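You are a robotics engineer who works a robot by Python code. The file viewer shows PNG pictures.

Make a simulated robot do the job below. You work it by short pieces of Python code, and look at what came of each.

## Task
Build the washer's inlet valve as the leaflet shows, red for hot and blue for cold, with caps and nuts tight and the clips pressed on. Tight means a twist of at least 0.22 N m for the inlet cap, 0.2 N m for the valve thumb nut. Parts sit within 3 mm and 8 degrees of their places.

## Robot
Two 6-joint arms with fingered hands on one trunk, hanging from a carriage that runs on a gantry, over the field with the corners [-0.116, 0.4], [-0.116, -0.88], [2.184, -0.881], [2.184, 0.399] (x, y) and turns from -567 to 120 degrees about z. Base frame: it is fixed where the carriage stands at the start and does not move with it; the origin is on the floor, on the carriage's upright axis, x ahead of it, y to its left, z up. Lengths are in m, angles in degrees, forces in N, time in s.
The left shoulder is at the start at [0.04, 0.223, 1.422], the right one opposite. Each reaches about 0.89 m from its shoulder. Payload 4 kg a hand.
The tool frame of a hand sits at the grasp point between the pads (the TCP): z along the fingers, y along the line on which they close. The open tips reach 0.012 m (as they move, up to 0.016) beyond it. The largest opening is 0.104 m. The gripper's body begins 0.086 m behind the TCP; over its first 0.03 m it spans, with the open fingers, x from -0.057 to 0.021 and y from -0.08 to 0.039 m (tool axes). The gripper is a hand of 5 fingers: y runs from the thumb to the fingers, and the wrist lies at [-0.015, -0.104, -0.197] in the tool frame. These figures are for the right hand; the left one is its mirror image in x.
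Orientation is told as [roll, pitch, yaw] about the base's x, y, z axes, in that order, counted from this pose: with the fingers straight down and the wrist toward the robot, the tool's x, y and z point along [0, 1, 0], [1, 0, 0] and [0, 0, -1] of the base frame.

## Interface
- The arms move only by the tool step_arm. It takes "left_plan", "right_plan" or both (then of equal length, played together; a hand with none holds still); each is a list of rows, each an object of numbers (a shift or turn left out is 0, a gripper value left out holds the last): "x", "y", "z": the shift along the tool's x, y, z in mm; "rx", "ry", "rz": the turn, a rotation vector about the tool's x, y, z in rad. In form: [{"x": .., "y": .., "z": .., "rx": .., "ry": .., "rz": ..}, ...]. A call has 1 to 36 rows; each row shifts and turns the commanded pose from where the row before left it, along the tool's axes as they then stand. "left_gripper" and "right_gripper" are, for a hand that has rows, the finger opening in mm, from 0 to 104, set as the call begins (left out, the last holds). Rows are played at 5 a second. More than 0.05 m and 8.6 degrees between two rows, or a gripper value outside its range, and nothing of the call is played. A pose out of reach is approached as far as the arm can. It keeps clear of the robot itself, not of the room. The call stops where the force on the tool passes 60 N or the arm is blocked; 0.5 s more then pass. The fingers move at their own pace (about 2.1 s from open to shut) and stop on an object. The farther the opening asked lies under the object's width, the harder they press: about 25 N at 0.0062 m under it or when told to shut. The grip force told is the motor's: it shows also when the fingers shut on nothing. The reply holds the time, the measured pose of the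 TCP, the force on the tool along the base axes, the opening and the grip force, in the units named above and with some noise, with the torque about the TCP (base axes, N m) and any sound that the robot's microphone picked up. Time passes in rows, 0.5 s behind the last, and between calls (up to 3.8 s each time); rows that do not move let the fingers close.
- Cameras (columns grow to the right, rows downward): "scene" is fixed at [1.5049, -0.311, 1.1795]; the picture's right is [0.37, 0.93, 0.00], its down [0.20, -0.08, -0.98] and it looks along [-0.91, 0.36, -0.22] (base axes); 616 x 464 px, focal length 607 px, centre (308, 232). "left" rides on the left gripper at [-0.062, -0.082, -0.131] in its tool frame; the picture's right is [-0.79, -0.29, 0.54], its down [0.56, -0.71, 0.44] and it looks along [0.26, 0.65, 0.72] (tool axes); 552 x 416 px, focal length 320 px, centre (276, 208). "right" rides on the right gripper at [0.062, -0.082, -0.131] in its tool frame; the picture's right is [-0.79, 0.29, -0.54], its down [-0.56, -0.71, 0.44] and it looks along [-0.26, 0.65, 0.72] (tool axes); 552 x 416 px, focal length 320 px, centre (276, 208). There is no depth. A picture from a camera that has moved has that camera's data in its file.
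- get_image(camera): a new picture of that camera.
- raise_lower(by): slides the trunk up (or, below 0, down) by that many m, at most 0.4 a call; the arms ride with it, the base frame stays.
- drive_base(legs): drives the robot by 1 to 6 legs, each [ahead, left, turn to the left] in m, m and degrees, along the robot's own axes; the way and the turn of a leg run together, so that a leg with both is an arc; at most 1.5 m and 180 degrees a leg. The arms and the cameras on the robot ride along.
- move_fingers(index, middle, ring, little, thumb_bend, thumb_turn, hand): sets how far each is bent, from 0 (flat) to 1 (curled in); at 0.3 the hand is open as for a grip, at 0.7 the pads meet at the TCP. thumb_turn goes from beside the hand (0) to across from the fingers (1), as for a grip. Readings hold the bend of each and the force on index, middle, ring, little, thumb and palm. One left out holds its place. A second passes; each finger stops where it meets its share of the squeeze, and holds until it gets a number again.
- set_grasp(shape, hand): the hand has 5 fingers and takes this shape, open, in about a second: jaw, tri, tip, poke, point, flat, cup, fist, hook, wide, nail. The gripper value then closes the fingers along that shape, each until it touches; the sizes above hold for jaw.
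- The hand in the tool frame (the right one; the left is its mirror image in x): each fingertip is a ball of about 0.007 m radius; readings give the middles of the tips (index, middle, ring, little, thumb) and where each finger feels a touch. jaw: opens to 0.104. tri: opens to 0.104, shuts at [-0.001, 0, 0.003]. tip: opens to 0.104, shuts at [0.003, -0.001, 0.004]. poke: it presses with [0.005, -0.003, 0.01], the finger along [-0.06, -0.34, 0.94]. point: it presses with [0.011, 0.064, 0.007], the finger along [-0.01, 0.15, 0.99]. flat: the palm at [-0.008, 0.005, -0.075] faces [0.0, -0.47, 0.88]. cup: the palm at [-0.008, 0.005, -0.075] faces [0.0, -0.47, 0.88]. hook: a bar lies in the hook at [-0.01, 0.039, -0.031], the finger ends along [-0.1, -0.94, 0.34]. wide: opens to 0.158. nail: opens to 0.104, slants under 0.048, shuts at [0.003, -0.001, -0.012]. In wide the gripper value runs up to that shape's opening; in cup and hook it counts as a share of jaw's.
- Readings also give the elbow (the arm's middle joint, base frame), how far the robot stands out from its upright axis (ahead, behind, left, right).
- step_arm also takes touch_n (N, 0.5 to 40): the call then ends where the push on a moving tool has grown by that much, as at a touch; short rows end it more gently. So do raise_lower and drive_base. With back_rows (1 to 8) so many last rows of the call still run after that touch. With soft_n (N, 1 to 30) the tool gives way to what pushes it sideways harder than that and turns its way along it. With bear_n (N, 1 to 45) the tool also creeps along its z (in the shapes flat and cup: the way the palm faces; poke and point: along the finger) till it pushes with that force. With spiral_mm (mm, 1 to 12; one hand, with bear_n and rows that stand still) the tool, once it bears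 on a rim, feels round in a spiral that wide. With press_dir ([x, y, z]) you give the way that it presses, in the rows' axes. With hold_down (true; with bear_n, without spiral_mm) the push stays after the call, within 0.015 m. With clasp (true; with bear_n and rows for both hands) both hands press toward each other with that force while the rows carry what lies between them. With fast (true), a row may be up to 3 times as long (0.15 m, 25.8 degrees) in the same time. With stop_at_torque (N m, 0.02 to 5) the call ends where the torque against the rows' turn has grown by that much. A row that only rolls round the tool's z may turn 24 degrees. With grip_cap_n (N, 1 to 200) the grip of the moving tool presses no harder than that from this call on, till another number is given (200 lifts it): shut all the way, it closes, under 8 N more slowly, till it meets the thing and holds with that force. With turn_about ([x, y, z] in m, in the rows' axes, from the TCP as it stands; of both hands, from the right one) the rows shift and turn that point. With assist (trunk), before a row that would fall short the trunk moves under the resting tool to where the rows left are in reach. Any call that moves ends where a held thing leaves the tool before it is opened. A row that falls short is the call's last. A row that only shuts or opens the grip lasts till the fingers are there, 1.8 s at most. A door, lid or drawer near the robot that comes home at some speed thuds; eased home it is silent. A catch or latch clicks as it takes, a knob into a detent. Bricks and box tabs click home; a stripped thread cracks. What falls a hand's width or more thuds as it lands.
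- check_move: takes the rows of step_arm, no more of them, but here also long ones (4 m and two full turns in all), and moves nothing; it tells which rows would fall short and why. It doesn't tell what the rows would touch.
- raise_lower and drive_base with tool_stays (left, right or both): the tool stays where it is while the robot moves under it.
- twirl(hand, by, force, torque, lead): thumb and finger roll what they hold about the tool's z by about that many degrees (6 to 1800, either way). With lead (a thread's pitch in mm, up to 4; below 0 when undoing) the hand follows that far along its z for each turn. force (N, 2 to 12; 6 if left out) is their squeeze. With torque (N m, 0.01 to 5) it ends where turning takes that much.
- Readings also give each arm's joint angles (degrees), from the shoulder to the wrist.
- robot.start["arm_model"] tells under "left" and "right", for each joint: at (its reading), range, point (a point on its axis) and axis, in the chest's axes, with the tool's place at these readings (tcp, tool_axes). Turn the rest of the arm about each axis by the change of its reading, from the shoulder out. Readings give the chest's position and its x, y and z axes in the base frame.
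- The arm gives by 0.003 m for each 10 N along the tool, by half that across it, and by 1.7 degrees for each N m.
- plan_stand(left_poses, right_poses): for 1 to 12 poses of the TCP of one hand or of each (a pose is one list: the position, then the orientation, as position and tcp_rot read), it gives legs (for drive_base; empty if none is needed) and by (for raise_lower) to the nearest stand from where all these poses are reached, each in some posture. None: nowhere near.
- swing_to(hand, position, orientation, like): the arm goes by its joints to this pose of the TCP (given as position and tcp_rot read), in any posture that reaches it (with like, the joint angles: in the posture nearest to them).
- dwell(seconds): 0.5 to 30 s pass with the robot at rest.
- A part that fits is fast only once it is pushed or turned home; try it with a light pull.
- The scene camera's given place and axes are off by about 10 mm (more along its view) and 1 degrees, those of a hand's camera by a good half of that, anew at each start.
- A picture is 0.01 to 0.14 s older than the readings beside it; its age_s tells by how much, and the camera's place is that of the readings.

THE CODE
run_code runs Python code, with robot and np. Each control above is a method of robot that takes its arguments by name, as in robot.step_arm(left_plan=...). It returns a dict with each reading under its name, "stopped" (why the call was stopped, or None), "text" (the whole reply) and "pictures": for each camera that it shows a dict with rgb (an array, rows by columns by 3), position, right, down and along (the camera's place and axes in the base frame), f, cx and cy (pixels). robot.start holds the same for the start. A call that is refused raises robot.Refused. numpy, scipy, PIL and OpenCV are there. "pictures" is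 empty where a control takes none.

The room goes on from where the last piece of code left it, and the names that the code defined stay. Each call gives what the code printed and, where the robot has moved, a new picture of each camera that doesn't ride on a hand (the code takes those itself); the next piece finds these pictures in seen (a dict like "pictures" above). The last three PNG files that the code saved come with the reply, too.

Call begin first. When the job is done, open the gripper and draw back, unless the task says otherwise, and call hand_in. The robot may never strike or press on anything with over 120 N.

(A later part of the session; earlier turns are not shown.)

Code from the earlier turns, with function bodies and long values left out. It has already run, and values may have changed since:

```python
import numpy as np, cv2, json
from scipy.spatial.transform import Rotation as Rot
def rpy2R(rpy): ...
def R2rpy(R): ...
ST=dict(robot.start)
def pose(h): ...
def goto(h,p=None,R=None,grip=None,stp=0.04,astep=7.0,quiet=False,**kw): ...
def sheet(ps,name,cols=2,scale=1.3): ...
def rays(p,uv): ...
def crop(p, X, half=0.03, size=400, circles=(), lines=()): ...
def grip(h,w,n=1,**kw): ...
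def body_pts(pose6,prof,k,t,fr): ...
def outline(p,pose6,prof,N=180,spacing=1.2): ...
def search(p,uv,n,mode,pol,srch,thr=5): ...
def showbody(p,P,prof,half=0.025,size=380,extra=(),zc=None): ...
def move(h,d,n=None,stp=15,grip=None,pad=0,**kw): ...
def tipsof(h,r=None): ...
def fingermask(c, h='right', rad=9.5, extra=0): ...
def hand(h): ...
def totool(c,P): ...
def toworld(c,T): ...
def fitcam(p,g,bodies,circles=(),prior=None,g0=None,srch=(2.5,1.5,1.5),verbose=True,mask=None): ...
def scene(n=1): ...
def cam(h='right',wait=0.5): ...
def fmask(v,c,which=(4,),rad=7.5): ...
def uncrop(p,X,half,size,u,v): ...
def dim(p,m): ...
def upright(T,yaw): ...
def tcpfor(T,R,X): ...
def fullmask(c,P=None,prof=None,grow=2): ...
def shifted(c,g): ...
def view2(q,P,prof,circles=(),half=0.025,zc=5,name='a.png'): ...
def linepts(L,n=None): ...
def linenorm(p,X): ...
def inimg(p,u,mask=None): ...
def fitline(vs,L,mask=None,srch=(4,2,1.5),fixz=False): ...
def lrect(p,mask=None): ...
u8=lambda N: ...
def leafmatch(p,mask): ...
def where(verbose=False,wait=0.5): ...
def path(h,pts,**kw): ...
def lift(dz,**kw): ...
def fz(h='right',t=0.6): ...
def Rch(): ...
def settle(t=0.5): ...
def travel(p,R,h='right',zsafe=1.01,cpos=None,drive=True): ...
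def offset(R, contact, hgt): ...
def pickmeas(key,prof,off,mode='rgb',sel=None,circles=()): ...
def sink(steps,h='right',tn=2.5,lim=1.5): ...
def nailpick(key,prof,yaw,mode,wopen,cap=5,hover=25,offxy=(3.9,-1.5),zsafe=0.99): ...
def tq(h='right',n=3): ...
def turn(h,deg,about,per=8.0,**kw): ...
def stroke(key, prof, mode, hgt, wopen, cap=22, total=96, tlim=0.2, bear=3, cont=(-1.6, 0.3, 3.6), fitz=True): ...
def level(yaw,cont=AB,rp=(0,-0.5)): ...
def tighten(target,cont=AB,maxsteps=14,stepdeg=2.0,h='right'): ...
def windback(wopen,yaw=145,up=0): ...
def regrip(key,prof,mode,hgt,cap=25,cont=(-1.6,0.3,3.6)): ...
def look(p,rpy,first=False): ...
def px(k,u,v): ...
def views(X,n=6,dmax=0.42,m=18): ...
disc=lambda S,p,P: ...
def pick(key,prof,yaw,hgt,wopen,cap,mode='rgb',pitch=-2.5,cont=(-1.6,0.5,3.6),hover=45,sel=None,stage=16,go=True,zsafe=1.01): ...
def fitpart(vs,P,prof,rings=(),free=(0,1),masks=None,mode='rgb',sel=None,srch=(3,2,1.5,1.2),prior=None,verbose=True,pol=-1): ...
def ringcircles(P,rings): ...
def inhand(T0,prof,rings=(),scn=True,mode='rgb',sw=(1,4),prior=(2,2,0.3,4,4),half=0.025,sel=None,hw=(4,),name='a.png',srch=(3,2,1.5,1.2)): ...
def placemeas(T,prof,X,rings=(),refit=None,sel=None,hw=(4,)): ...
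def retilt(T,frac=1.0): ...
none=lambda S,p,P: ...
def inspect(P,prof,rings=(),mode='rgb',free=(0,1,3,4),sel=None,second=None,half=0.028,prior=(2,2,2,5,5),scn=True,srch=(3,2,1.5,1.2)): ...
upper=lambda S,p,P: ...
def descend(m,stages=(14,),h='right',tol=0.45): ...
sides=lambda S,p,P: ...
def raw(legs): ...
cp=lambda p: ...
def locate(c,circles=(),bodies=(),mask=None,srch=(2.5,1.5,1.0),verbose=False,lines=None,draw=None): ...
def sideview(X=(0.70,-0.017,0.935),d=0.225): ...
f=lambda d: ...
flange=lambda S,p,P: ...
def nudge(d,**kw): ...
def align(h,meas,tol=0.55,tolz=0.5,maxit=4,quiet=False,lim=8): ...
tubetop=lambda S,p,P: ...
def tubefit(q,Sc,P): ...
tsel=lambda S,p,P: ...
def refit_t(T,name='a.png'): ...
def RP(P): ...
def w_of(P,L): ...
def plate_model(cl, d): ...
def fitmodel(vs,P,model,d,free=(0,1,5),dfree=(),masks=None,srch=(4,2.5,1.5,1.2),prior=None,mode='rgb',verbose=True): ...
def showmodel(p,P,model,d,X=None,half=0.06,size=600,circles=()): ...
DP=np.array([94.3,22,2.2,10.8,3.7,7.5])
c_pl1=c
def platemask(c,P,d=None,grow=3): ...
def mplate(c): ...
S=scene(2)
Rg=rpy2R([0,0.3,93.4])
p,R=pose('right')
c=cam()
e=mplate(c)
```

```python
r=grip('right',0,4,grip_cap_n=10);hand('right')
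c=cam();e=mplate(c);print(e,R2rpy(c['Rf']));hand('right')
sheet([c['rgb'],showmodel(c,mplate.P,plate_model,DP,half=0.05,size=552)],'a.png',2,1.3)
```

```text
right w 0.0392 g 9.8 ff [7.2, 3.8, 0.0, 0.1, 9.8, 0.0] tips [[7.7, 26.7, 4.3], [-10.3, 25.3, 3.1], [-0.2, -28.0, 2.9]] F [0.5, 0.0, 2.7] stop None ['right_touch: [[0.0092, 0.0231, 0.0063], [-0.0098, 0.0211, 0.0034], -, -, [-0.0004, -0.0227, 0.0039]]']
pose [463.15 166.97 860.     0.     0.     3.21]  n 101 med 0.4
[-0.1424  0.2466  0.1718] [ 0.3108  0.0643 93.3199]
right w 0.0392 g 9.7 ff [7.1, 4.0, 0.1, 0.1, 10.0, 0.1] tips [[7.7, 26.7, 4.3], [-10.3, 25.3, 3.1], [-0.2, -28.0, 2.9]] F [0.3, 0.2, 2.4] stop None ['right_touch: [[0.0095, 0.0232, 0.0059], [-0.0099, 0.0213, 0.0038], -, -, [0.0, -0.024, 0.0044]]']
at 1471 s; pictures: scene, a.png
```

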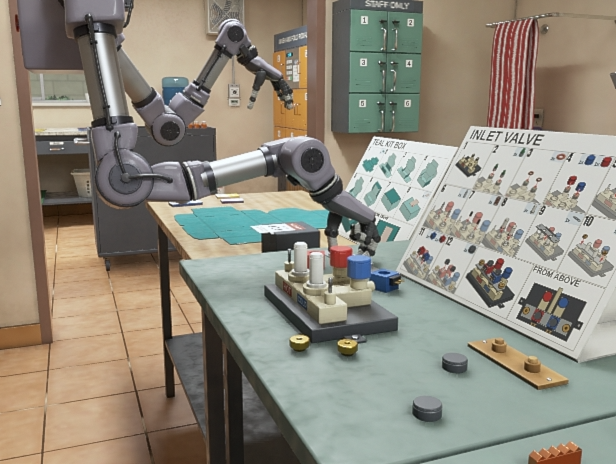

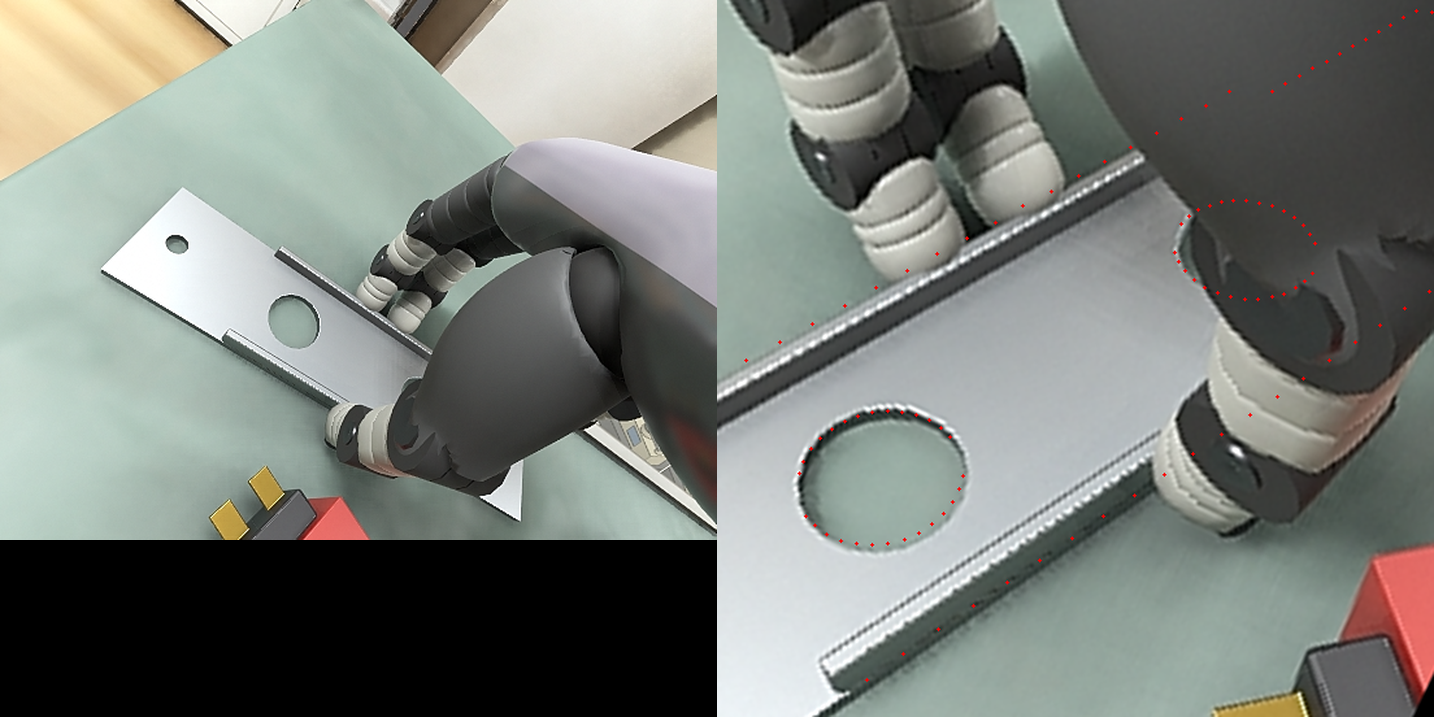

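```python
def plate_model2(cl,d):
    # d[6] = y scale (the held plate is drawn slightly squeezed)
    L,t=plate_model(cl,d[:6]);s=np.array([1,d[6],1.]);return L*s,t*s
def PtoT(c,P): return (c['Rf'].T@(P[:3]-c['pf']*1000),c['Rf'].T@RP(P))
def TtoP(c,T):
    M=c['Rf']@T[1];ax=M[:,2];rv=np.cross([0,0,1],ax);rv=rv/(np.linalg.norm(rv)+1e-12)*np.arccos(np.clip(ax[2],-1,1))
    Mz=Rot.from_rotvec(-rv).as_matrix()@M
    return np.r_[c['pf']*1000+c['Rf']@T[0],np.degrees(rv[:2]),np.degrees(np.arctan2(Mz[1,0],Mz[0,0]))]
D2=np.r_[DP,0.97]
P,D2=fitmodel([c],mplate.P,plate_model2,D2,free=(0,1,5),dfree=(6,),masks=[fullmask(c)],srch=(3,2,1.5))
Tp=PtoT(c,P);print(Tp)
lift(6);hand('right')
c=cam();P=fitmodel([c],TtoP(c,Tp),plate_model2,D2,free=(0,1,2,3,4,5),masks=[fullmask(c)],srch=(4,3,2,1.5),prior=(1,1,1,2,2,1));print(TtoP(c,Tp),fz('right'))
a=showmodel(c,P,plate_model2,D2,half=0.1,size=700)
sheet([a,showmodel(c,TtoP(c,Tp),plate_model2,D2,half=0.1,size=700)],'a.png',2,1)
```

```text
pose [463.18 166.4  860.     0.     0.     3.2 ] dims [94.3  22.    2.2  10.8   3.7   7.5   0.97] n 100 med 0.22
(array([-1.3682, -0.2783, 11.4291]), array([[-0.9999, -0.0021,  0.0054],
       [-0.0021,  1.0001, -0.0011],
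       [-0.0055, -0.0011, -1.    ]]))
right w 0.0394 g 9.8 ff [4.8, 4.2, 0.0, 0.0, 8.7, 0.1] tips [[7.7, 26.7, 4.3], [-10.3, 25.3, 3.1], [-0.2, -28.0, 2.9]] F [-0.4, 0.0, -1.4] stop None ['right_touch: [[0.0081, 0.0205, 0.0046], [-0.0104, 0.0208, 0.0027], -, -, [-0.0004, -0.0225, 0.0026]]']
pose [463.36 166.6  864.87   0.89  -1.27   3.3 ]  n 103 med 0.12
[463.2829 166.2487 865.6049  -0.      -0.       3.2041] [-0.1   0.01 -2.01]
at 1473 s; pictures: scene, a.png
```

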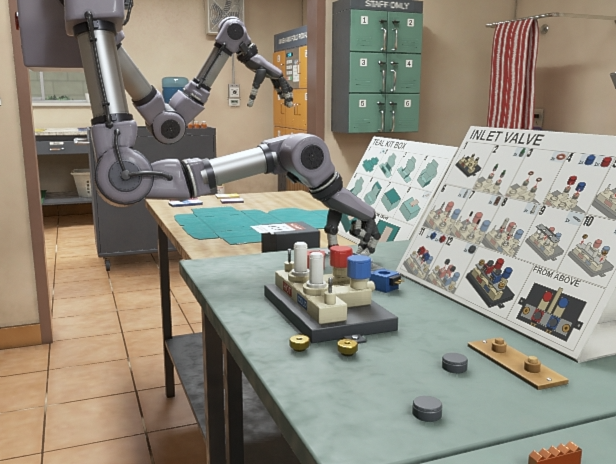

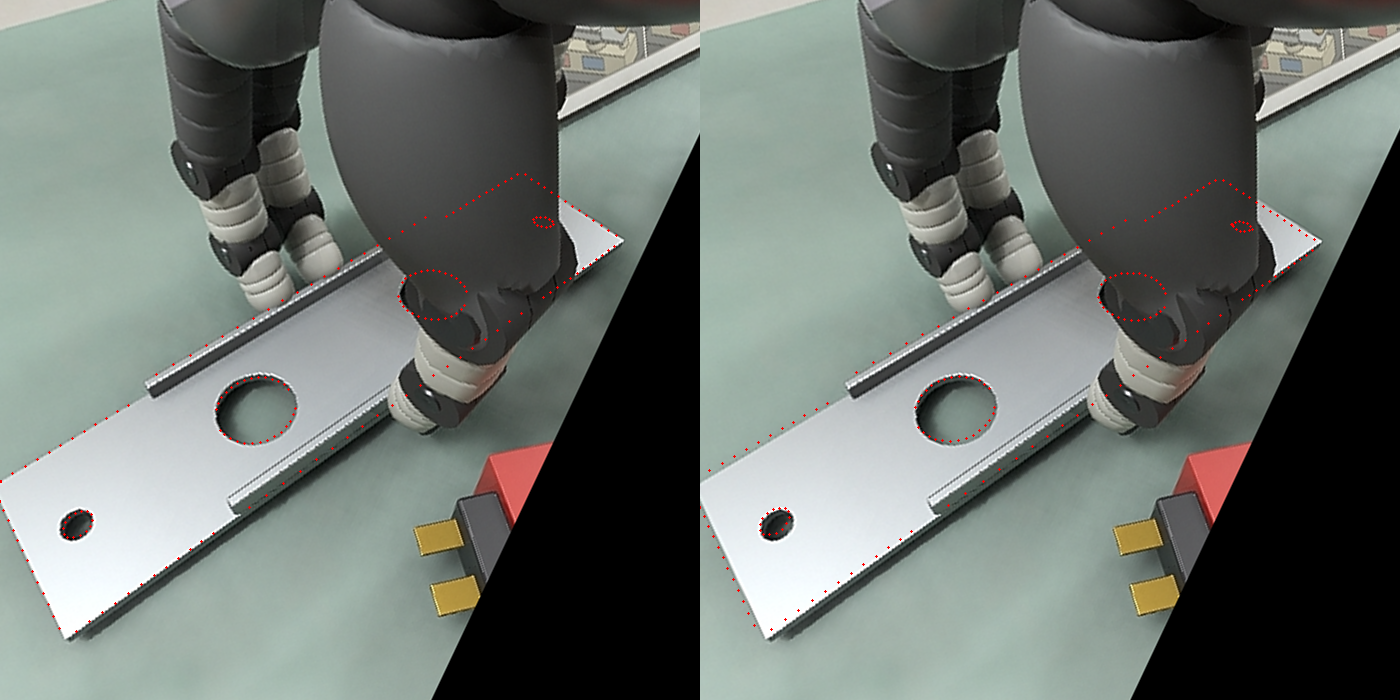

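```python
def refitp(c,T,free=(0,1,2,3,4,5),vs=None,masks=None,verbose=True,prior=(1,1,1,2,2,1)):
    P=fitmodel([c]+(vs or []),TtoP(c,T),plate_model2,D2,free=free,masks=[fullmask(c)]+(masks or []),srch=(4,3,2,1.5),prior=prior,verbose=verbose)
    return PtoT(c,P),P
Tp,P=refitp(c,Tp)
for i in range(3):
    settle(2);c=cam();Tp,P=refitp(c,Tp);print(ST['t'],np.round(Tp[0],2),ST['right_finger forces'])
```

```text
pose [463.36 166.6  864.87   0.89  -1.27   3.3 ]  n 103 med 0.12
pose [463.29 166.7  864.68   1.19  -1.37   3.23]  n 104 med 0.13
1475.3 [-1.4   0.17 12.31] [4.7, 4.1, 0.0, 0.0, 8.6, 0.0]
pose [463.23 166.65 864.75   1.17  -1.31   3.25]  n 105 med 0.13
1477.8 [-1.41  0.12 12.22] [4.7, 4.0, 0.1, 0.1, 8.7, 0.1]
pose [463.3  166.68 864.71   1.18  -1.34   3.25]  n 103 med 0.13
1480.3 [-1.42  0.15 12.28] [4.7, 4.1, 0.1, 0.1, 8.7, 0.0]
at 1480 s; pictures: scene
```

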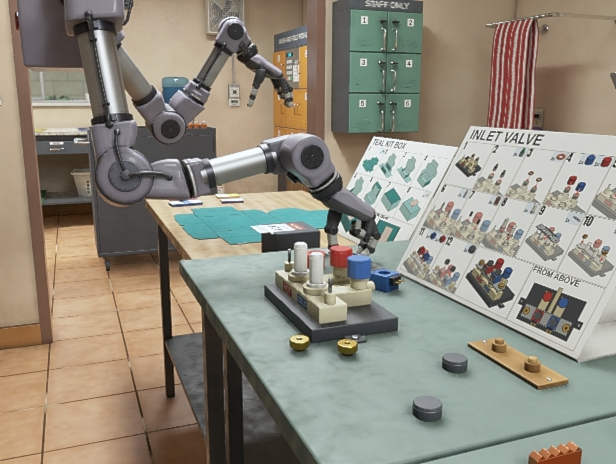

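```python
grip('right',0,3,grip_cap_n=14);hand('right')
lift(10);c=cam();Tp,P=refitp(c,Tp)
Rw=Tp[1].T  # tool orientation that makes the plate level with yaw 0
u,_,vt=np.linalg.svd(Rw);Rw=u@vt;print(R2rpy(Rw))
goto('right',pose('right')[0],Rw);settle()
c=cam();Tp,P=refitp(c,Tp);hand('right')
sheet([showmodel(c,P,plate_model2,D2,half=0.1,size=700)],'a.png',1,1)
```

```text
right w 0.0305 g 13.6 ff [5.7, 5.4, 0.0, 0.0, 15.5, 0.0] tips [[7.5, 22.0, 3.7], [-10.5, 22.3, 4.2], [-0.3, -22.8, 2.7]] F [0.0, 0.0, 0.2] stop None ['right_touch: [[0.0069, 0.0182, 0.0034], [-0.0101, 0.0182, 0.0042], -, -, [-0.0038, -0.025, 0.0109]]']
pose [463.05 167.12 872.96   1.41  -3.11   4.77]  n 72 med 0.42
[ 3.2961  1.2296 88.5839]
right t 1483.8 p [0.4613, 0.1675, 0.8876] rot [3.1, 1.2, 88.6] F [0.1, 0.1, -1.8] w 0.0303 g 14.1 stop None
pose [461.31 165.91 874.03   1.83   0.35   0.13]  n 81 med 0.3
right w 0.0307 g 13.6 ff [6.4, 5.5, 0.0, 0.0, 13.7, 0.0] tips [[7.5, 22.0, 3.7], [-10.5, 22.3, 4.2], [0.5, -23.2, 3.1]] F [-0.4, 0.4, -2.1] stop None ['right_touch: [[0.0071, 0.0179, 0.0053], [-0.0103, 0.0184, 0.0036], -, -, [-0.0051, -0.0267, 0.0107]]']
at 1485 s; pictures: scene, a.png
```

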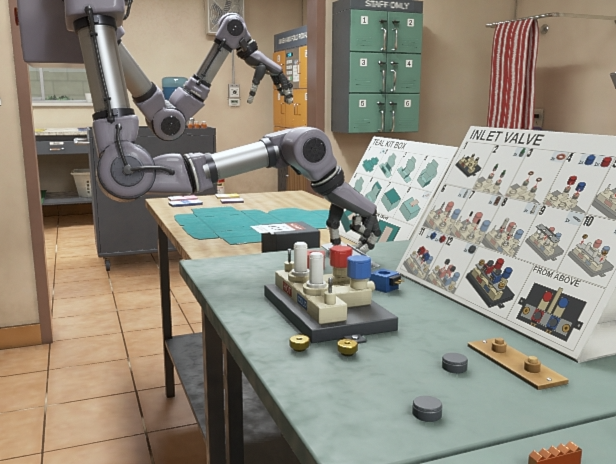

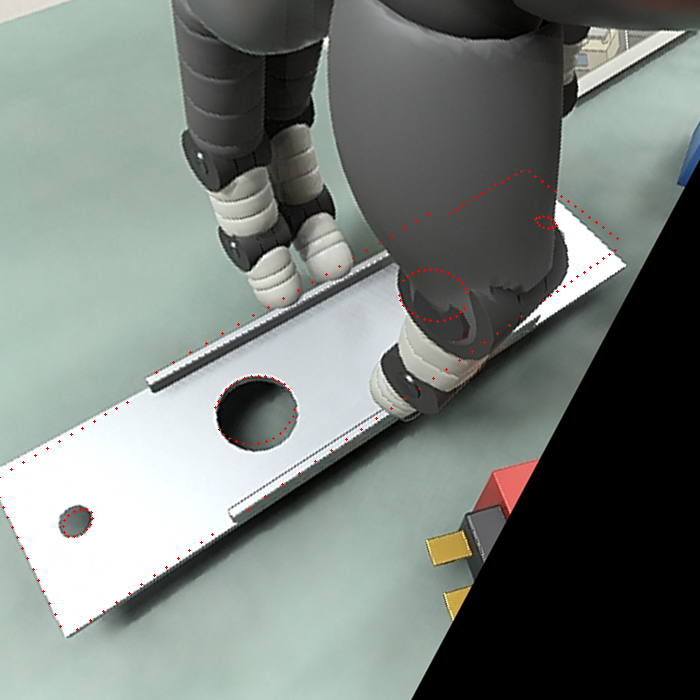

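```python
goto('right',pose('right')[0],[0.5,0.3,90]);settle();hand('right')
for i in range(12):
    r=lift(-2 if i>0 else -4,touch_n=2.5);F=fz('right');print(r['stopped'],ST['right_position'],F,ST['right_finger forces'],ST['right_width'])
    if F[2]>0.3: break
c=cam();sheet([crop(c,[0.462,0.166,0.863],0.1,700)],'a.png',1,1)
```

```text
right t 1485.5 p [0.4611, 0.1679, 0.8872] rot [1.1, 0.6, 90.0] F [-0.3, -0.1, -2.4] w 0.0307 g 14.1 stop None
right w 0.0307 g 13.5 ff [5.9, 5.9, 0.0, 0.1, 13.6, 0.0] tips [[7.5, 22.0, 3.7], [-10.5, 22.3, 4.2], [0.5, -23.2, 3.1]] F [0.5, -0.4, -1.6] stop None ['right_touch: [[0.0066, 0.0178, 0.0046], [-0.0095, 0.0185, 0.0048], -, -, [-0.0048, -0.0265, 0.0106]]']
None [0.4614, 0.1685, 0.8849] [ 0.26  0.09 -2.04] [5.9, 5.9, 0.0, 0.1, 13.6, 0.1] 0.0307
None [0.4609, 0.1676, 0.8823] [-0.1  -0.1  -1.84] [5.9, 6.0, 0.0, 0.1, 13.6, 0.1] 0.0307
None [0.4609, 0.1665, 0.8803] [ 0.01  0.23 -1.9 ] [5.9, 5.9, 0.0, 0.0, 13.5, 0.0] 0.0307
the force on the tool changed by as much as was asked; the commanded pose is now the measured one [0.4598, 0.1681, 0.8787] [-0.66 -0.34 -0.63] [5.9, 5.8, 0.0, 0.0, 13.9, 0.0] 0.0307
the force on the tool changed by as much as was asked; the commanded pose is now the measured one [0.4597, 0.168, 0.8789] [-0.47  0.07 -1.75] [5.6, 5.9, 0.1, 0.0, 13.4, 0.1] 0.0306
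the force on the tool changed by as much as was asked; the commanded pose is now the measured one [0.4597, 0.1679, 0.8789] [ 0.04  0.25 -2.04] [5.5, 6.0, 0.1, 0.0, 13.4, 0.0] 0.0306
the force on the tool changed by as much as was asked; the commanded pose is now the measured one [0.4596, 0.1678, 0.8789] [-0.03  0.07 -2.39] [5.5, 5.9, 0.0, 0.0, 13.5, 0.1] 0.0306
the force on the tool changed by as much as was asked; the commanded pose is now the measured one [0.4596, 0.1677, 0.8789] [ 0.02 -0.21 -2.34] [5.6, 6.1, 0.0, 0.0, 13.5, 0.0] 0.0306
the force on the tool changed by as much as was asked; the commanded pose is now the measured one [0.4595, 0.1676, 0.8789] [-0.23  0.45 -2.19] [5.5, 6.1, 0.1, 0.0, 13.4, 0.0] 0.0306
the force on the tool changed by as much as was asked; the commanded pose is now the measured one [0.4595, 0.1676, 0.8789] [-0.06 -0.16 -2.  ] [5.5, 6.1, 0.0, 0.1, 13.3, 0.0] 0.0307
the force on the tool changed by as much as was asked; the commanded pose is now the measured one [0.4612, 0.1673, 0.879] [-0.35 -0.12 -1.86] [5.6, 6.1, 0.0, 0.0, 13.4, 0.1] 0.0307
the force on the tool changed by as much as was asked; the commanded pose is now the measured one [0.4611, 0.1672, 0.879] [ 0.03 -0.23 -2.01] [4.6, 6.8, 0.1, 0.1, 13.1, 0.0] 0.03
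at 1504 s; pictures: scene, a.png
```

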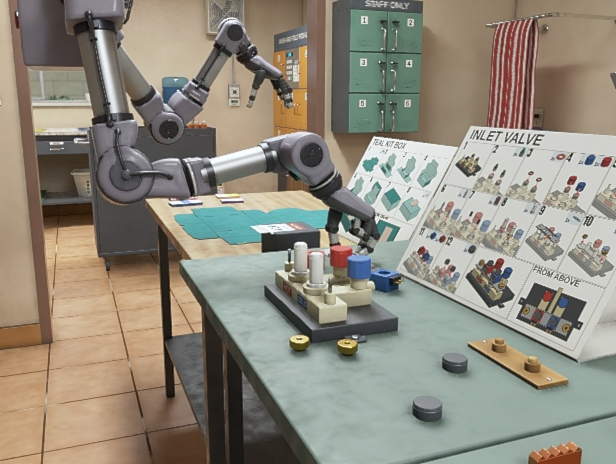

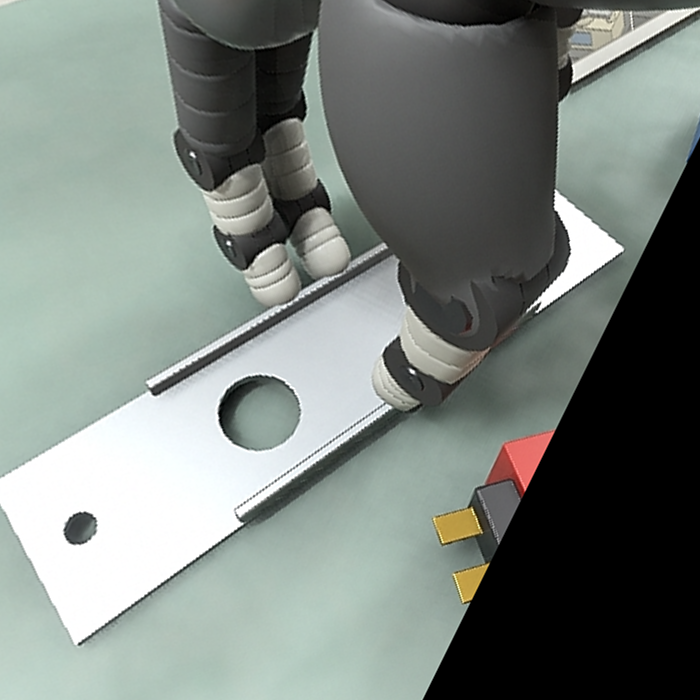

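```python
best=[]
for tx in (6,9,12):
    P0=np.array([462,165.5,863,tx,0,1.0])
    P,d=fitmodel([c],P0,plate_model2,D2,free=(0,1,2,3,4,5),dfree=(6,),masks=[fullmask(c)],srch=(5,4,3,2,1.5),prior=(3,3,3,5,3,3));best.append((P,d))
P,d=best[1]
sheet([showmodel(c,P,plate_model2,d,half=0.1,size=700)],'a.png',1,1)
```

```text
pose [462.26 164.57 863.38   8.28   0.03   0.32] dims [94.3  22.    2.2  10.8   3.7   7.5   0.98] n 124 med 0.14
pose [462.23 164.6  863.34   8.49  -0.05   0.29] dims [94.3  22.    2.2  10.8   3.7   7.5   0.98] n 124 med 0.13
pose [462.24 164.6  863.33   8.74  -0.02   0.3 ] dims [94.3  22.    2.2  10.8   3.7   7.5   0.98] n 124 med 0.14
at 1504 s; pictures: a.png
```

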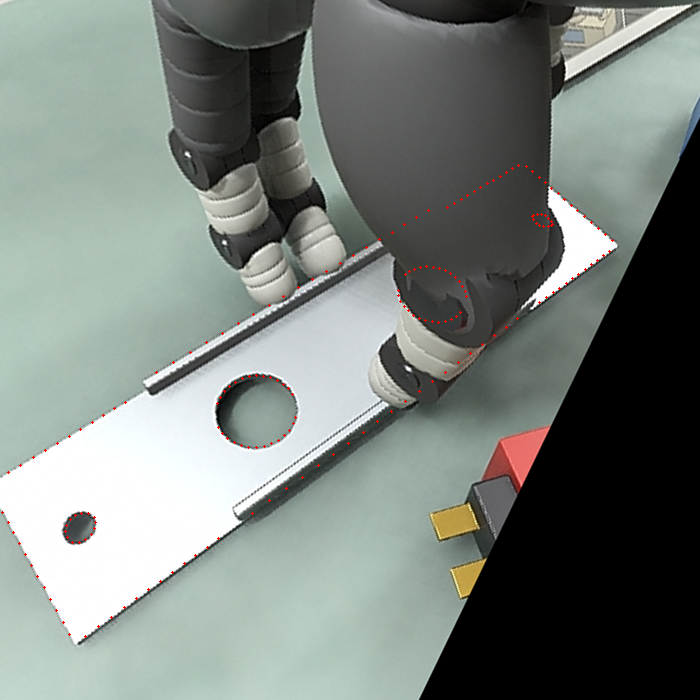

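```python
lift(2.5);settle()
p,R=pose('right');Rr=Rot.from_euler('x',-7.5,degrees=True).as_matrix();piv=np.array([0.462,0.143,0.8625])
goto('right',piv+Rr@(p-piv),Rr@R);settle();hand('right')
for i in range(7):
    r=lift(-1);F=fz('right');print(r['stopped'],ST['right_position'],F,ST['right_finger forces'],ST['right_width'])
    if F[2]>-0.3: break
assert F[2]>-0.3
grip('right',52,4);hand('right');lift(15)
c=cam();Pp=fitmodel([c],[462.2,164.8,860,0,0,0.3],plate_model,DP,masks=[fullmask(c)],srch=(5,3,2,1.5))
P_,d_=fitmodel([c],Pp,plate_model,DP,dfree=(2,3,4,5),masks=[fullmask(c)],srch=(2,1.5))
sheet([showmodel(c,Pp,plate_model,DP,half=0.1,size=700)],'a.png',1,1)
```

```text
right t 1506.3 p [0.4587, 0.1692, 0.8778] rot [1.2, 7.9, 89.8] F [-0.5, 0.0, -2.7] w 0.0301 g 14.2 stop None
right w 0.0301 g 13.6 ff [4.7, 6.9, 0.0, 0.0, 12.4, 0.1] tips [[7.8, 22.8, 3.4], [-10.1, 24.0, 3.4], [0.5, -23.2, 3.1]] F [0.2, 0.7, -1.9] stop None ['right_touch: [[0.0087, 0.0181, 0.0044], [-0.0101, 0.0181, 0.0039], -, -, [-0.0054, -0.0257, 0.0116]]']
None [0.4586, 0.1697, 0.8779] [ 0.11 -0.22 -1.89] [5.3, 6.5, 0.1, 0.0, 12.7, 0.0] 0.0304
None [0.4597, 0.1702, 0.8768] [ 0.43 -0.21 -1.72] [5.3, 6.6, 0.0, 0.0, 12.8, 0.0] 0.0304
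None [0.4597, 0.1701, 0.8763] [ 0.01  0.03 -0.03] [5.3, 6.5, 0.0, 0.0, 13.1, 0.1] 0.0305
right w 0.0543 g 0.0 ff [1.9, 2.2, 0.0, 0.0, 0.0, 0.1] tips [[9.2, 35.1, 4.0], [-9.3, 34.9, 3.8], [-0.4, -34.5, 1.1]] F [-0.8, 1.1, 4.5] stop None ['right_touch: [[0.0069, 0.038, 0.0123], [-0.0136, 0.0333, 0.0127], -, -, -]']
pose [460.5  165.14 860.     0.     0.     0.48]  n 127 med 0.23
pose [460.46 165.68 860.     0.     0.     0.59] dims [94.3  22.    1.76 11.05  4.09  6.18] n 126 med 0.24
at 1514 s; pictures: scene, a.png
```

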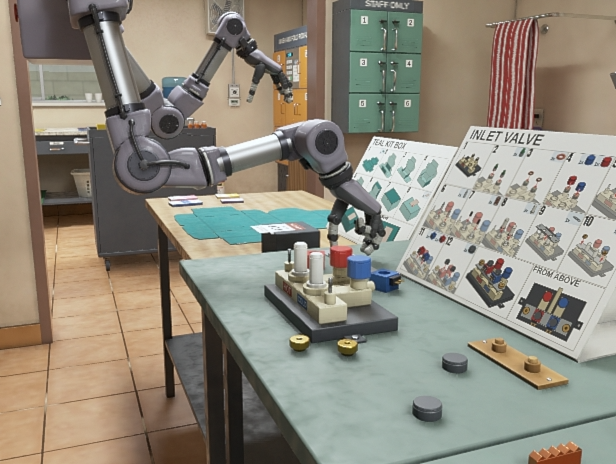

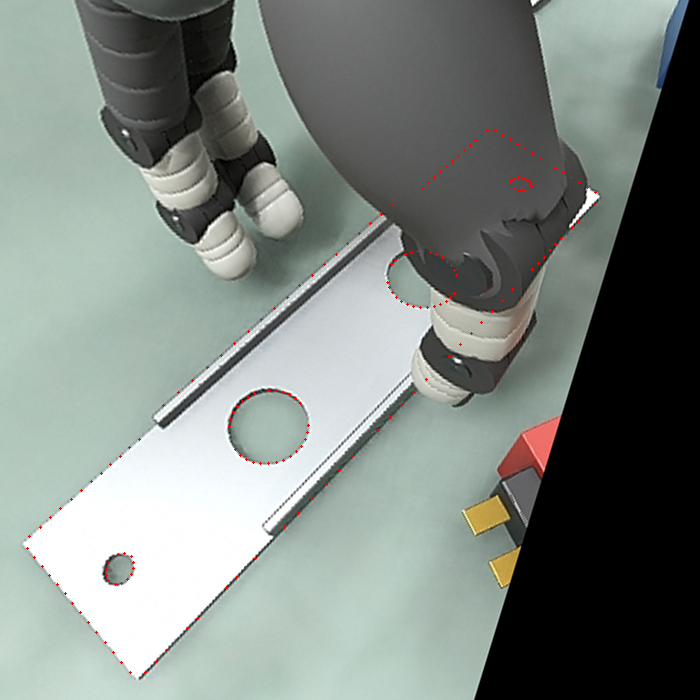

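```python
def coil_model(cl,d):
    hx,hy,H,rb=d[:4];pts=[];tg=[]
    def seg(a,b,n):
        a=np.array(a,float);b=np.array(b,float);s=np.linspace(0,1,n)[:,None];pts.append(a+(b-a)*s);tg.append(np.tile((b-a)/np.linalg.norm(b-a),(n,1)))
    for s in(-1,1):
        seg((s*hx,-hy+2,H),(s*hx,hy-2,H),12);seg((-hx+2,s*hy,H),(hx-2,s*hy,H),12)
        if s*cl[0]>19 and s<0: seg((s*hx,-hy+2,0),(s*hx,hy-2,0),10)
        if s*cl[1]>19: seg((-hx+2,s*hy,0),(hx-2,s*hy,0),10)
        for t in(-1,1):
            if s*cl[0]>19 or t*cl[1]>19: seg((s*hx,t*hy,2),(s*hx,t*hy,H-2),8)
    t=np.linspace(0,2*np.pi,30,endpoint=False);pts.append(np.c_[rb*np.cos(t),rb*np.sin(t),np.full(30,H)]);tg.append(np.c_[-np.sin(t),np.cos(t),0*t])
    return np.concatenate(pts),np.concatenate(tg)
DC=np.array([18,18,26,10.75]);Pr=np.array([470,90,860,0,0,158.])
vs=[c_pl1]+list(views(np.array([0.47,0.09,0.875]),5))
print(len(vs))
sheet([showmodel(v,Pr,coil_model,DC,X=[0.47,0.09,0.875],half=0.05,size=450) for v in vs],'a.png',3,1)
```

```text
6
at 1514 s; pictures: a.png
```

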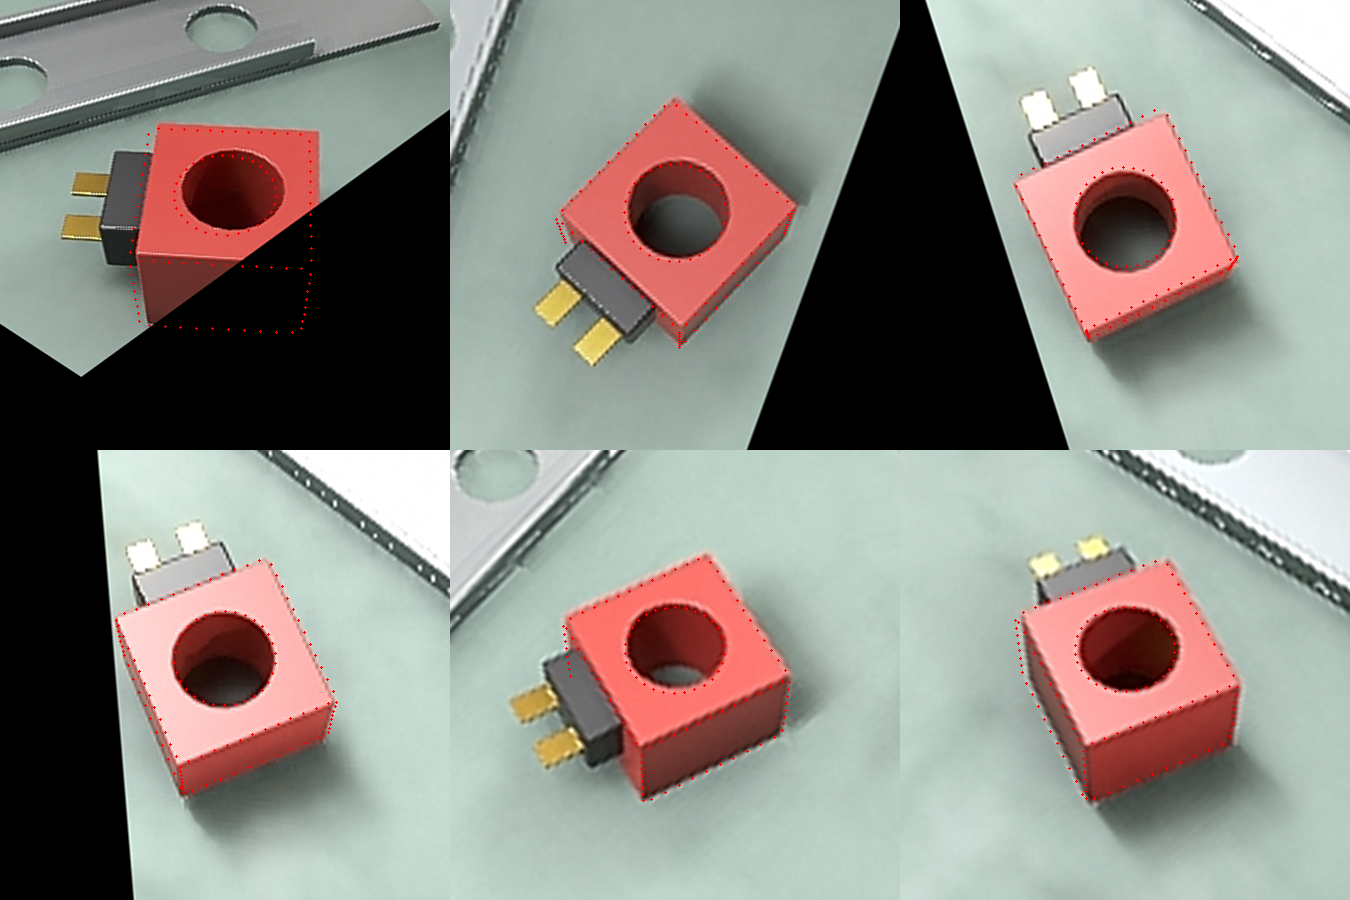

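```python
Pr,DC=fitmodel(vs,[470.6,90.3,860,0,0,158.5],coil_model,[18,18,27,10.7],dfree=(0,1,2,3),srch=(5,4,2.5,1.5,1.2))
vb=list(views(np.array([0.635,0.1515,0.875]),6))
Pb,DCb=fitmodel(vb,[635,151.5,860,0,0,24],coil_model,DC,dfree=(0,1,2,3),srch=(5,4,2.5,1.5,1.2))
sheet([showmodel(v,Pr,coil_model,DC,X=[0.47,0.09,0.875],half=0.05,size=450) for v in vs[:3]]+[showmodel(v,Pb,coil_model,DCb,X=[0.635,0.1515,0.875],half=0.05,size=450) for v in vb[:3]],'a.png',3,1)
```

```text
pose [470.91  89.33 860.     0.     0.   156.9 ] dims [17.56 17.74 28.19 10.71] n 608 med 0.34
pose [636.56 148.88 860.     0.     0.    24.79] dims [17.82 17.89 27.4  10.59] n 651 med 0.07
at 1514 s; pictures: a.png
```

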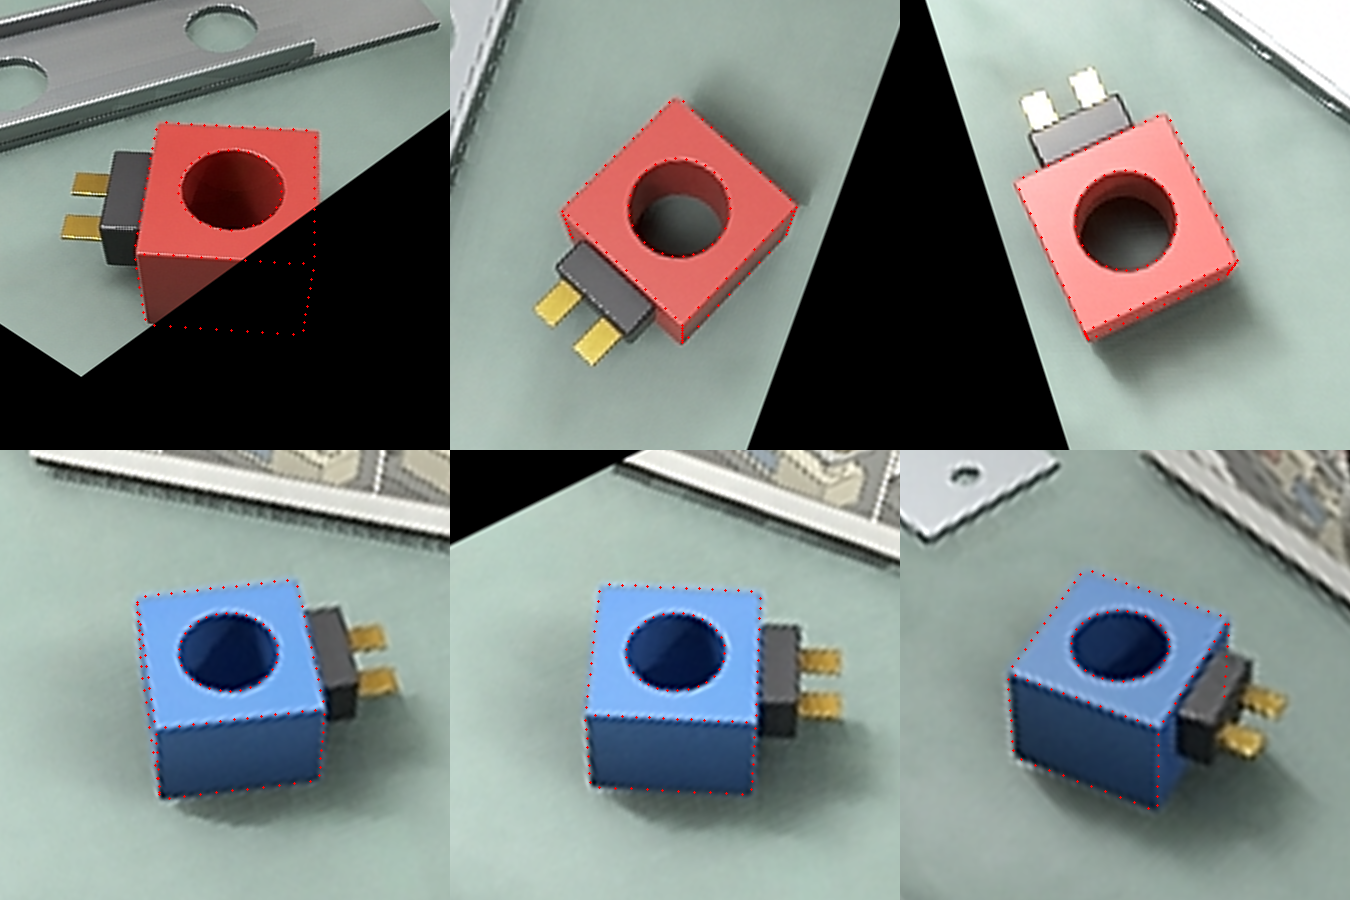

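```python
DC=np.array([17.85,17.85,28,10.65])
grip('right',50,3)
Rg=rpy2R([0,-0.3,90+Pp[5]]);offp=offset(Rg,(-1.5,0,3.6),8.0)
settle();goto('right',(Pp[:3]-Rg@offp+[0,0,14])/1000,Rg);settle()
for i in range(2):
    c=cam();e=mplate(c);print(e,R2rpy(c['Rf']))
    nudge(np.where(np.abs(e[:2])<0.55,0,e[:2]))
ok=sink([e[2]+1.5,-0.7,-0.7,-0.7,-0.7,-0.5,-0.5],tn=6,lim=3.0);hand('right')
c=cam();e=mplate(c);print(e,R2rpy(c['Rf']))
assert np.hypot(*e[:2])<1.5
r=grip('right',0,6,grip_cap_n=8);hand('right')
c=cam();D2[6]=0.975;Tp,P=refitp(c,PtoT(c,mplate.P),free=(0,1,5));print(Tp[0])
lift(5);hand('right');c=cam();Tp,P=refitp(c,Tp);print(Tp[0],fz('right'));hand('right')
sheet([showmodel(c,P,plate_model2,D2,half=0.1,size=700)],'a.png',1,1)
```

```text
right t 1516.6 p [0.4604, 0.1647, 0.8866] rot [0.0, -0.2, 90.6] F [-0.6, 0.5, 0.2] w 0.0501 g 0.0 stop None
pose [460.77 165.11 860.     0.     0.     0.88]  n 110 med 0.24
[ -0.3114   0.5638 -14.5972] [ 0.0212 -0.1994 90.6502]
pose [460.11 165.29 860.     0.     0.     0.88]  n 120 med 0.22
[ -0.3456  -0.4833 -14.3469] [ 0.0708 -0.1986 90.6372]
-12.846886609646162 None [0.4595, 0.1653, 0.8731] [-0.2  -0.27 -0.19] [0.0, 0.1, 0.0, 0.0, 0.0, 0.0]
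-0.7 None [0.4592, 0.165, 0.872] [-0.28  0.02  0.05] [0.0, 0.0, 0.0, 0.1, 0.0, 0.0]
-0.7 None [0.4593, 0.165, 0.872] [0.36 0.07 0.08] [0.0, 0.1, 0.0, 0.0, 0.1, 0.0]
-0.7 None [0.4593, 0.1652, 0.8718] [-0.13  0.21  2.23] [0.1, 0.9, 0.1, 0.0, 1.5, 0.0]
-0.7 None [0.4599, 0.166, 0.8724] [0.05 0.09 3.47] [0.0, 0.3, 0.1, 0.0, 2.9, 0.1]
right w 0.0499 g 0.1 ff [0.0, 0.3, 0.1, 0.0, 2.9, 0.1] tips [[7.8, 30.8, 3.7], [-10.7, 32.5, 3.7], [0.0, -33.2, 4.0]] F [-0.3, -0.2, 3.8] stop None ['right_touch: [-, [-0.0109, 0.0306, 0.0124], -, -, [0.0039, -0.0371, 0.0116]]']
pose [460.59 165.06 860.     0.     0.     1.01]  n 106 med 0.21
[-0.3204 -0.8166 -0.3714] [ 0.0899 -0.194  90.722 ]
right w 0.0395 g 7.9 ff [3.2, 4.5, 0.0, 0.0, 10.2, 0.0] tips [[8.3, 26.9, 4.0], [-9.2, 25.8, 4.1], [0.6, -29.0, 3.7]] F [-0.7, -1.1, 4.2] stop None ['right_touch: [[0.0078, 0.0213, 0.0041], [-0.0098, 0.0214, 0.0049], -, -, [0.0011, -0.0263, 0.0052]]']
pose [460.88 165.3  860.    -0.2    0.93   0.89]  n 98 med 0.32
[-1.4205 -0.8295 11.7382]
right w 0.0391 g 8.2 ff [3.4, 3.6, 0.0, 0.0, 6.9, 0.1] tips [[8.3, 26.9, 4.0], [-9.2, 25.8, 4.1], [0.6, -29.0, 3.7]] F [-0.3, -0.1, -1.6] stop None ['right_touch: [[0.008, 0.0213, 0.0042], [-0.0093, 0.0208, 0.004], -, -, [0.0001, -0.0228, 0.0046]]']
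pose [460.28 164.28 862.82   1.44   0.61   0.2 ]  n 111 med 0.12
[-1.08   -0.4994 12.412 ] [-0.18  0.08 -2.55]
right w 0.0391 g 8.2 ff [3.6, 3.6, 0.0, 0.1, 7.0, 0.0] tips [[8.3, 26.9, 4.0], [-9.2, 25.8, 4.1], [0.6, -29.0, 3.7]] F [0.2, 0.0, -2.4] stop None ['right_touch: [[0.0081, 0.0206, 0.0041], [-0.0096, 0.0213, 0.0038], -, -, [-0.0003, -0.0229, 0.004]]']
at 1530 s; pictures: scene, a.png
```

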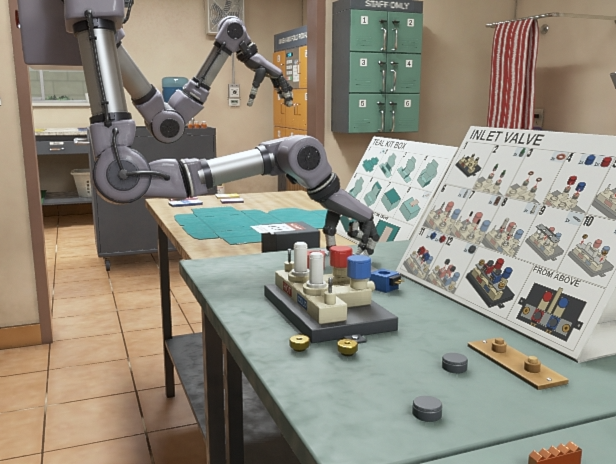

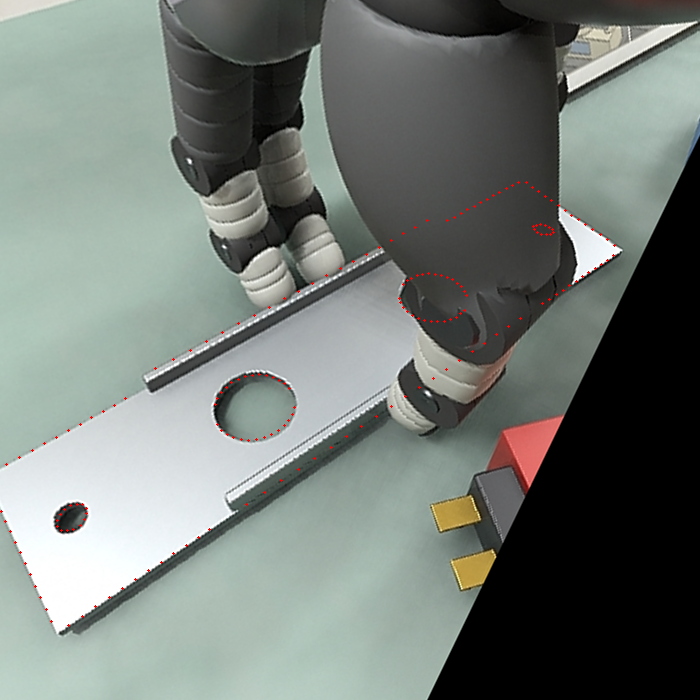

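```python
def Rfor(T,yaw):
    M=Rot.from_euler('z',yaw,degrees=True).as_matrix()@T[1].T;u,_,vt=np.linalg.svd(M);return u@vt
lift(4);settle()
Rw=Rfor(Tp,-23);goto('right',pose('right')[0],Rw,astep=2.5);settle();hand('right')
c=cam();Tp,P=refitp(c,Tp);print(Tp[0])
assert ST['right_width']>0.037
lift(894-P[2]);hand('right');c=cam();Tp,P=refitp(c,Tp);print(Tp[0])
assert ST['right_width']>0.037 and P[2]>892
nudge(Pr[:3]-P[:3]);hand('right');c=cam();Tp,P=refitp(c,Tp);print(Tp[0])
sheet([showmodel(c,P,plate_model2,D2,half=0.1,size=700),showmodel(c,Pr,coil_model,DC,half=0.06,size=700)],'a.png',2,1)
```

```text
right t 1534.2 p [0.4606, 0.1652, 0.8796] rot [-0.4, 1.4, 67.3] F [-0.1, 0.0, -2.0] w 0.0389 g 7.8 stop None
right w 0.0389 g 7.1 ff [3.5, 3.7, 0.1, 0.1, 6.6, 0.0] tips [[8.3, 26.9, 4.0], [-9.2, 25.8, 4.1], [0.6, -29.0, 3.7]] F [0.4, -0.7, -1.3] stop None ['right_touch: [[0.0083, 0.0206, 0.004], [-0.0095, 0.0213, 0.0046], -, -, [0.0, -0.0231, 0.0041]]']
pose [460.09 164.48 866.99   0.24  -0.31 -22.97]  n 106 med 0.16
[-1.1088 -0.4255 12.7756]
right w 0.02 g 0.0 ff [0.0, 0.1, 0.0, 0.1, 0.1, 0.1] tips [[7.1, 18.0, 4.3], [-10.0, 17.1, 4.2], [0.2, -18.1, 3.0]] F [0.0, 0.0, -0.1] stop the held thing left the tool; the commanded pose is now the measured one []
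pose [461.26 164.86 891.9    0.34   0.16 -23.68]  n 24 med 0.4
[-1.7397 -0.1727 12.4765]
Traceback (most recent call last):
  File "code140", line 9, in <module>
    assert ST['right_width']>0.037 and P[2]>892
           ^^^^^^^^^^^^^^^^^^^^^^^^^^^^^^^^^^^^
AssertionError
at 1537 s; pictures: scene
```

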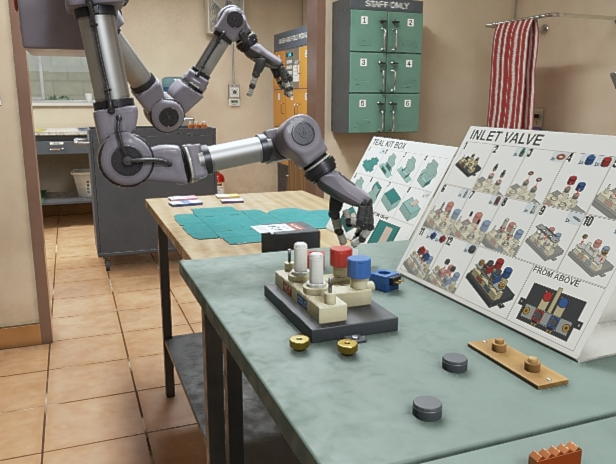

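```python
print(ST['text'] if 'text' in ST else '')
c=cam();Pp=fitmodel([c],[460.1,164.5,860,0,0,-23],plate_model,DP,masks=[fullmask(c)],srch=(6,4,3,2,1.5))
sheet([c['rgb'],showmodel(c,Pp,plate_model,DP,half=0.1,size=552)],'a.png',2,1.3)
```

```text
t: 1536.9
left_position: [-0.2013, 0.2175, 1.1883]
left_tcp_rot: [0.1, -0.1, 89.5]
left_ft_force: [-0.5, -0.6, -0.4]
left_mean force: [-0.45, 0.11, -0.23]
left_wrist_torque: [-0.02, -0.01, -0.01]
left_width: 0.1038
left_gripper_force: 0.0
left_shape: jaw
left_bend: [0.3, 0.3, 0.3, 0.3, 0.3, 0.98]
left_finger forces: [0.1, 0.1, 0.0, 0.1, 0.0, 0.1]
left_fingertips: [[-0.0107, 0.0577, 0.0026], [0.009, 0.0587, 0.0034], [0.0306, 0.059, -0.0003], [0.0548, 0.0557, -0.0183], [-0.0005, -0.0596, 0.0026]]
left_joint angles: [28.3, 18.3, 0.0, 120.4, 19.3, -110.2, 9.7]
left_elbow: [-0.1968, -0.0865, 1.1367]
right_position: [0.4603, 0.1653, 0.9045]
right_tcp_rot: [-0.5, 1.3, 67.5]
right_ft_force: [-0.4, 0.3, 0.5]
right_mean force: [-0.25, 0.28, 0.08]
right_wrist_torque: [-0.01, -0.04, 0.01]
right_width: 0.0011
right_gripper_force: 0.0
right_shape: tri
right_bend: [0.68, 0.7, 0.95, 0.96, 0.68, 1.0]
right_finger forces: [0.0, 0.0, 0.0, 0.0, 0.1, 0.0]
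right_fingertips: [[0.0055, 0.0073, 0.0047], [-0.01, 0.0073, 0.0043], [-0.0262, -0.0064, -0.0541], [-0.042, -0.0098, -0.062], [-0.0006, -0.0106, 0.0033]]
right_joint angles: [0.5, 2.8, 0.0, 99.2, -11.6, -66.9, 24.2]
right_elbow: [0.3709, -0.235, 1.0641]
trunk travel left (down, up): [-0.662, 0.138]
robot x, y, heading: [0.1339, -0.3091, 89.6]
stands out: [0.6, 0.094, 0.399, 0.391]
chest position: [0.1313, -0.3094, 1.4096]
chest axes: [[0.0088, 1.0, 0.0], [-1.0, 0.0088, 0.0], [0.0, 0.0, 1.0]]
pose [460.38 163.96 860.     0.     0.   -23.95]  n 155 med 0.32
at 1537 s; pictures: scene, a.png
```

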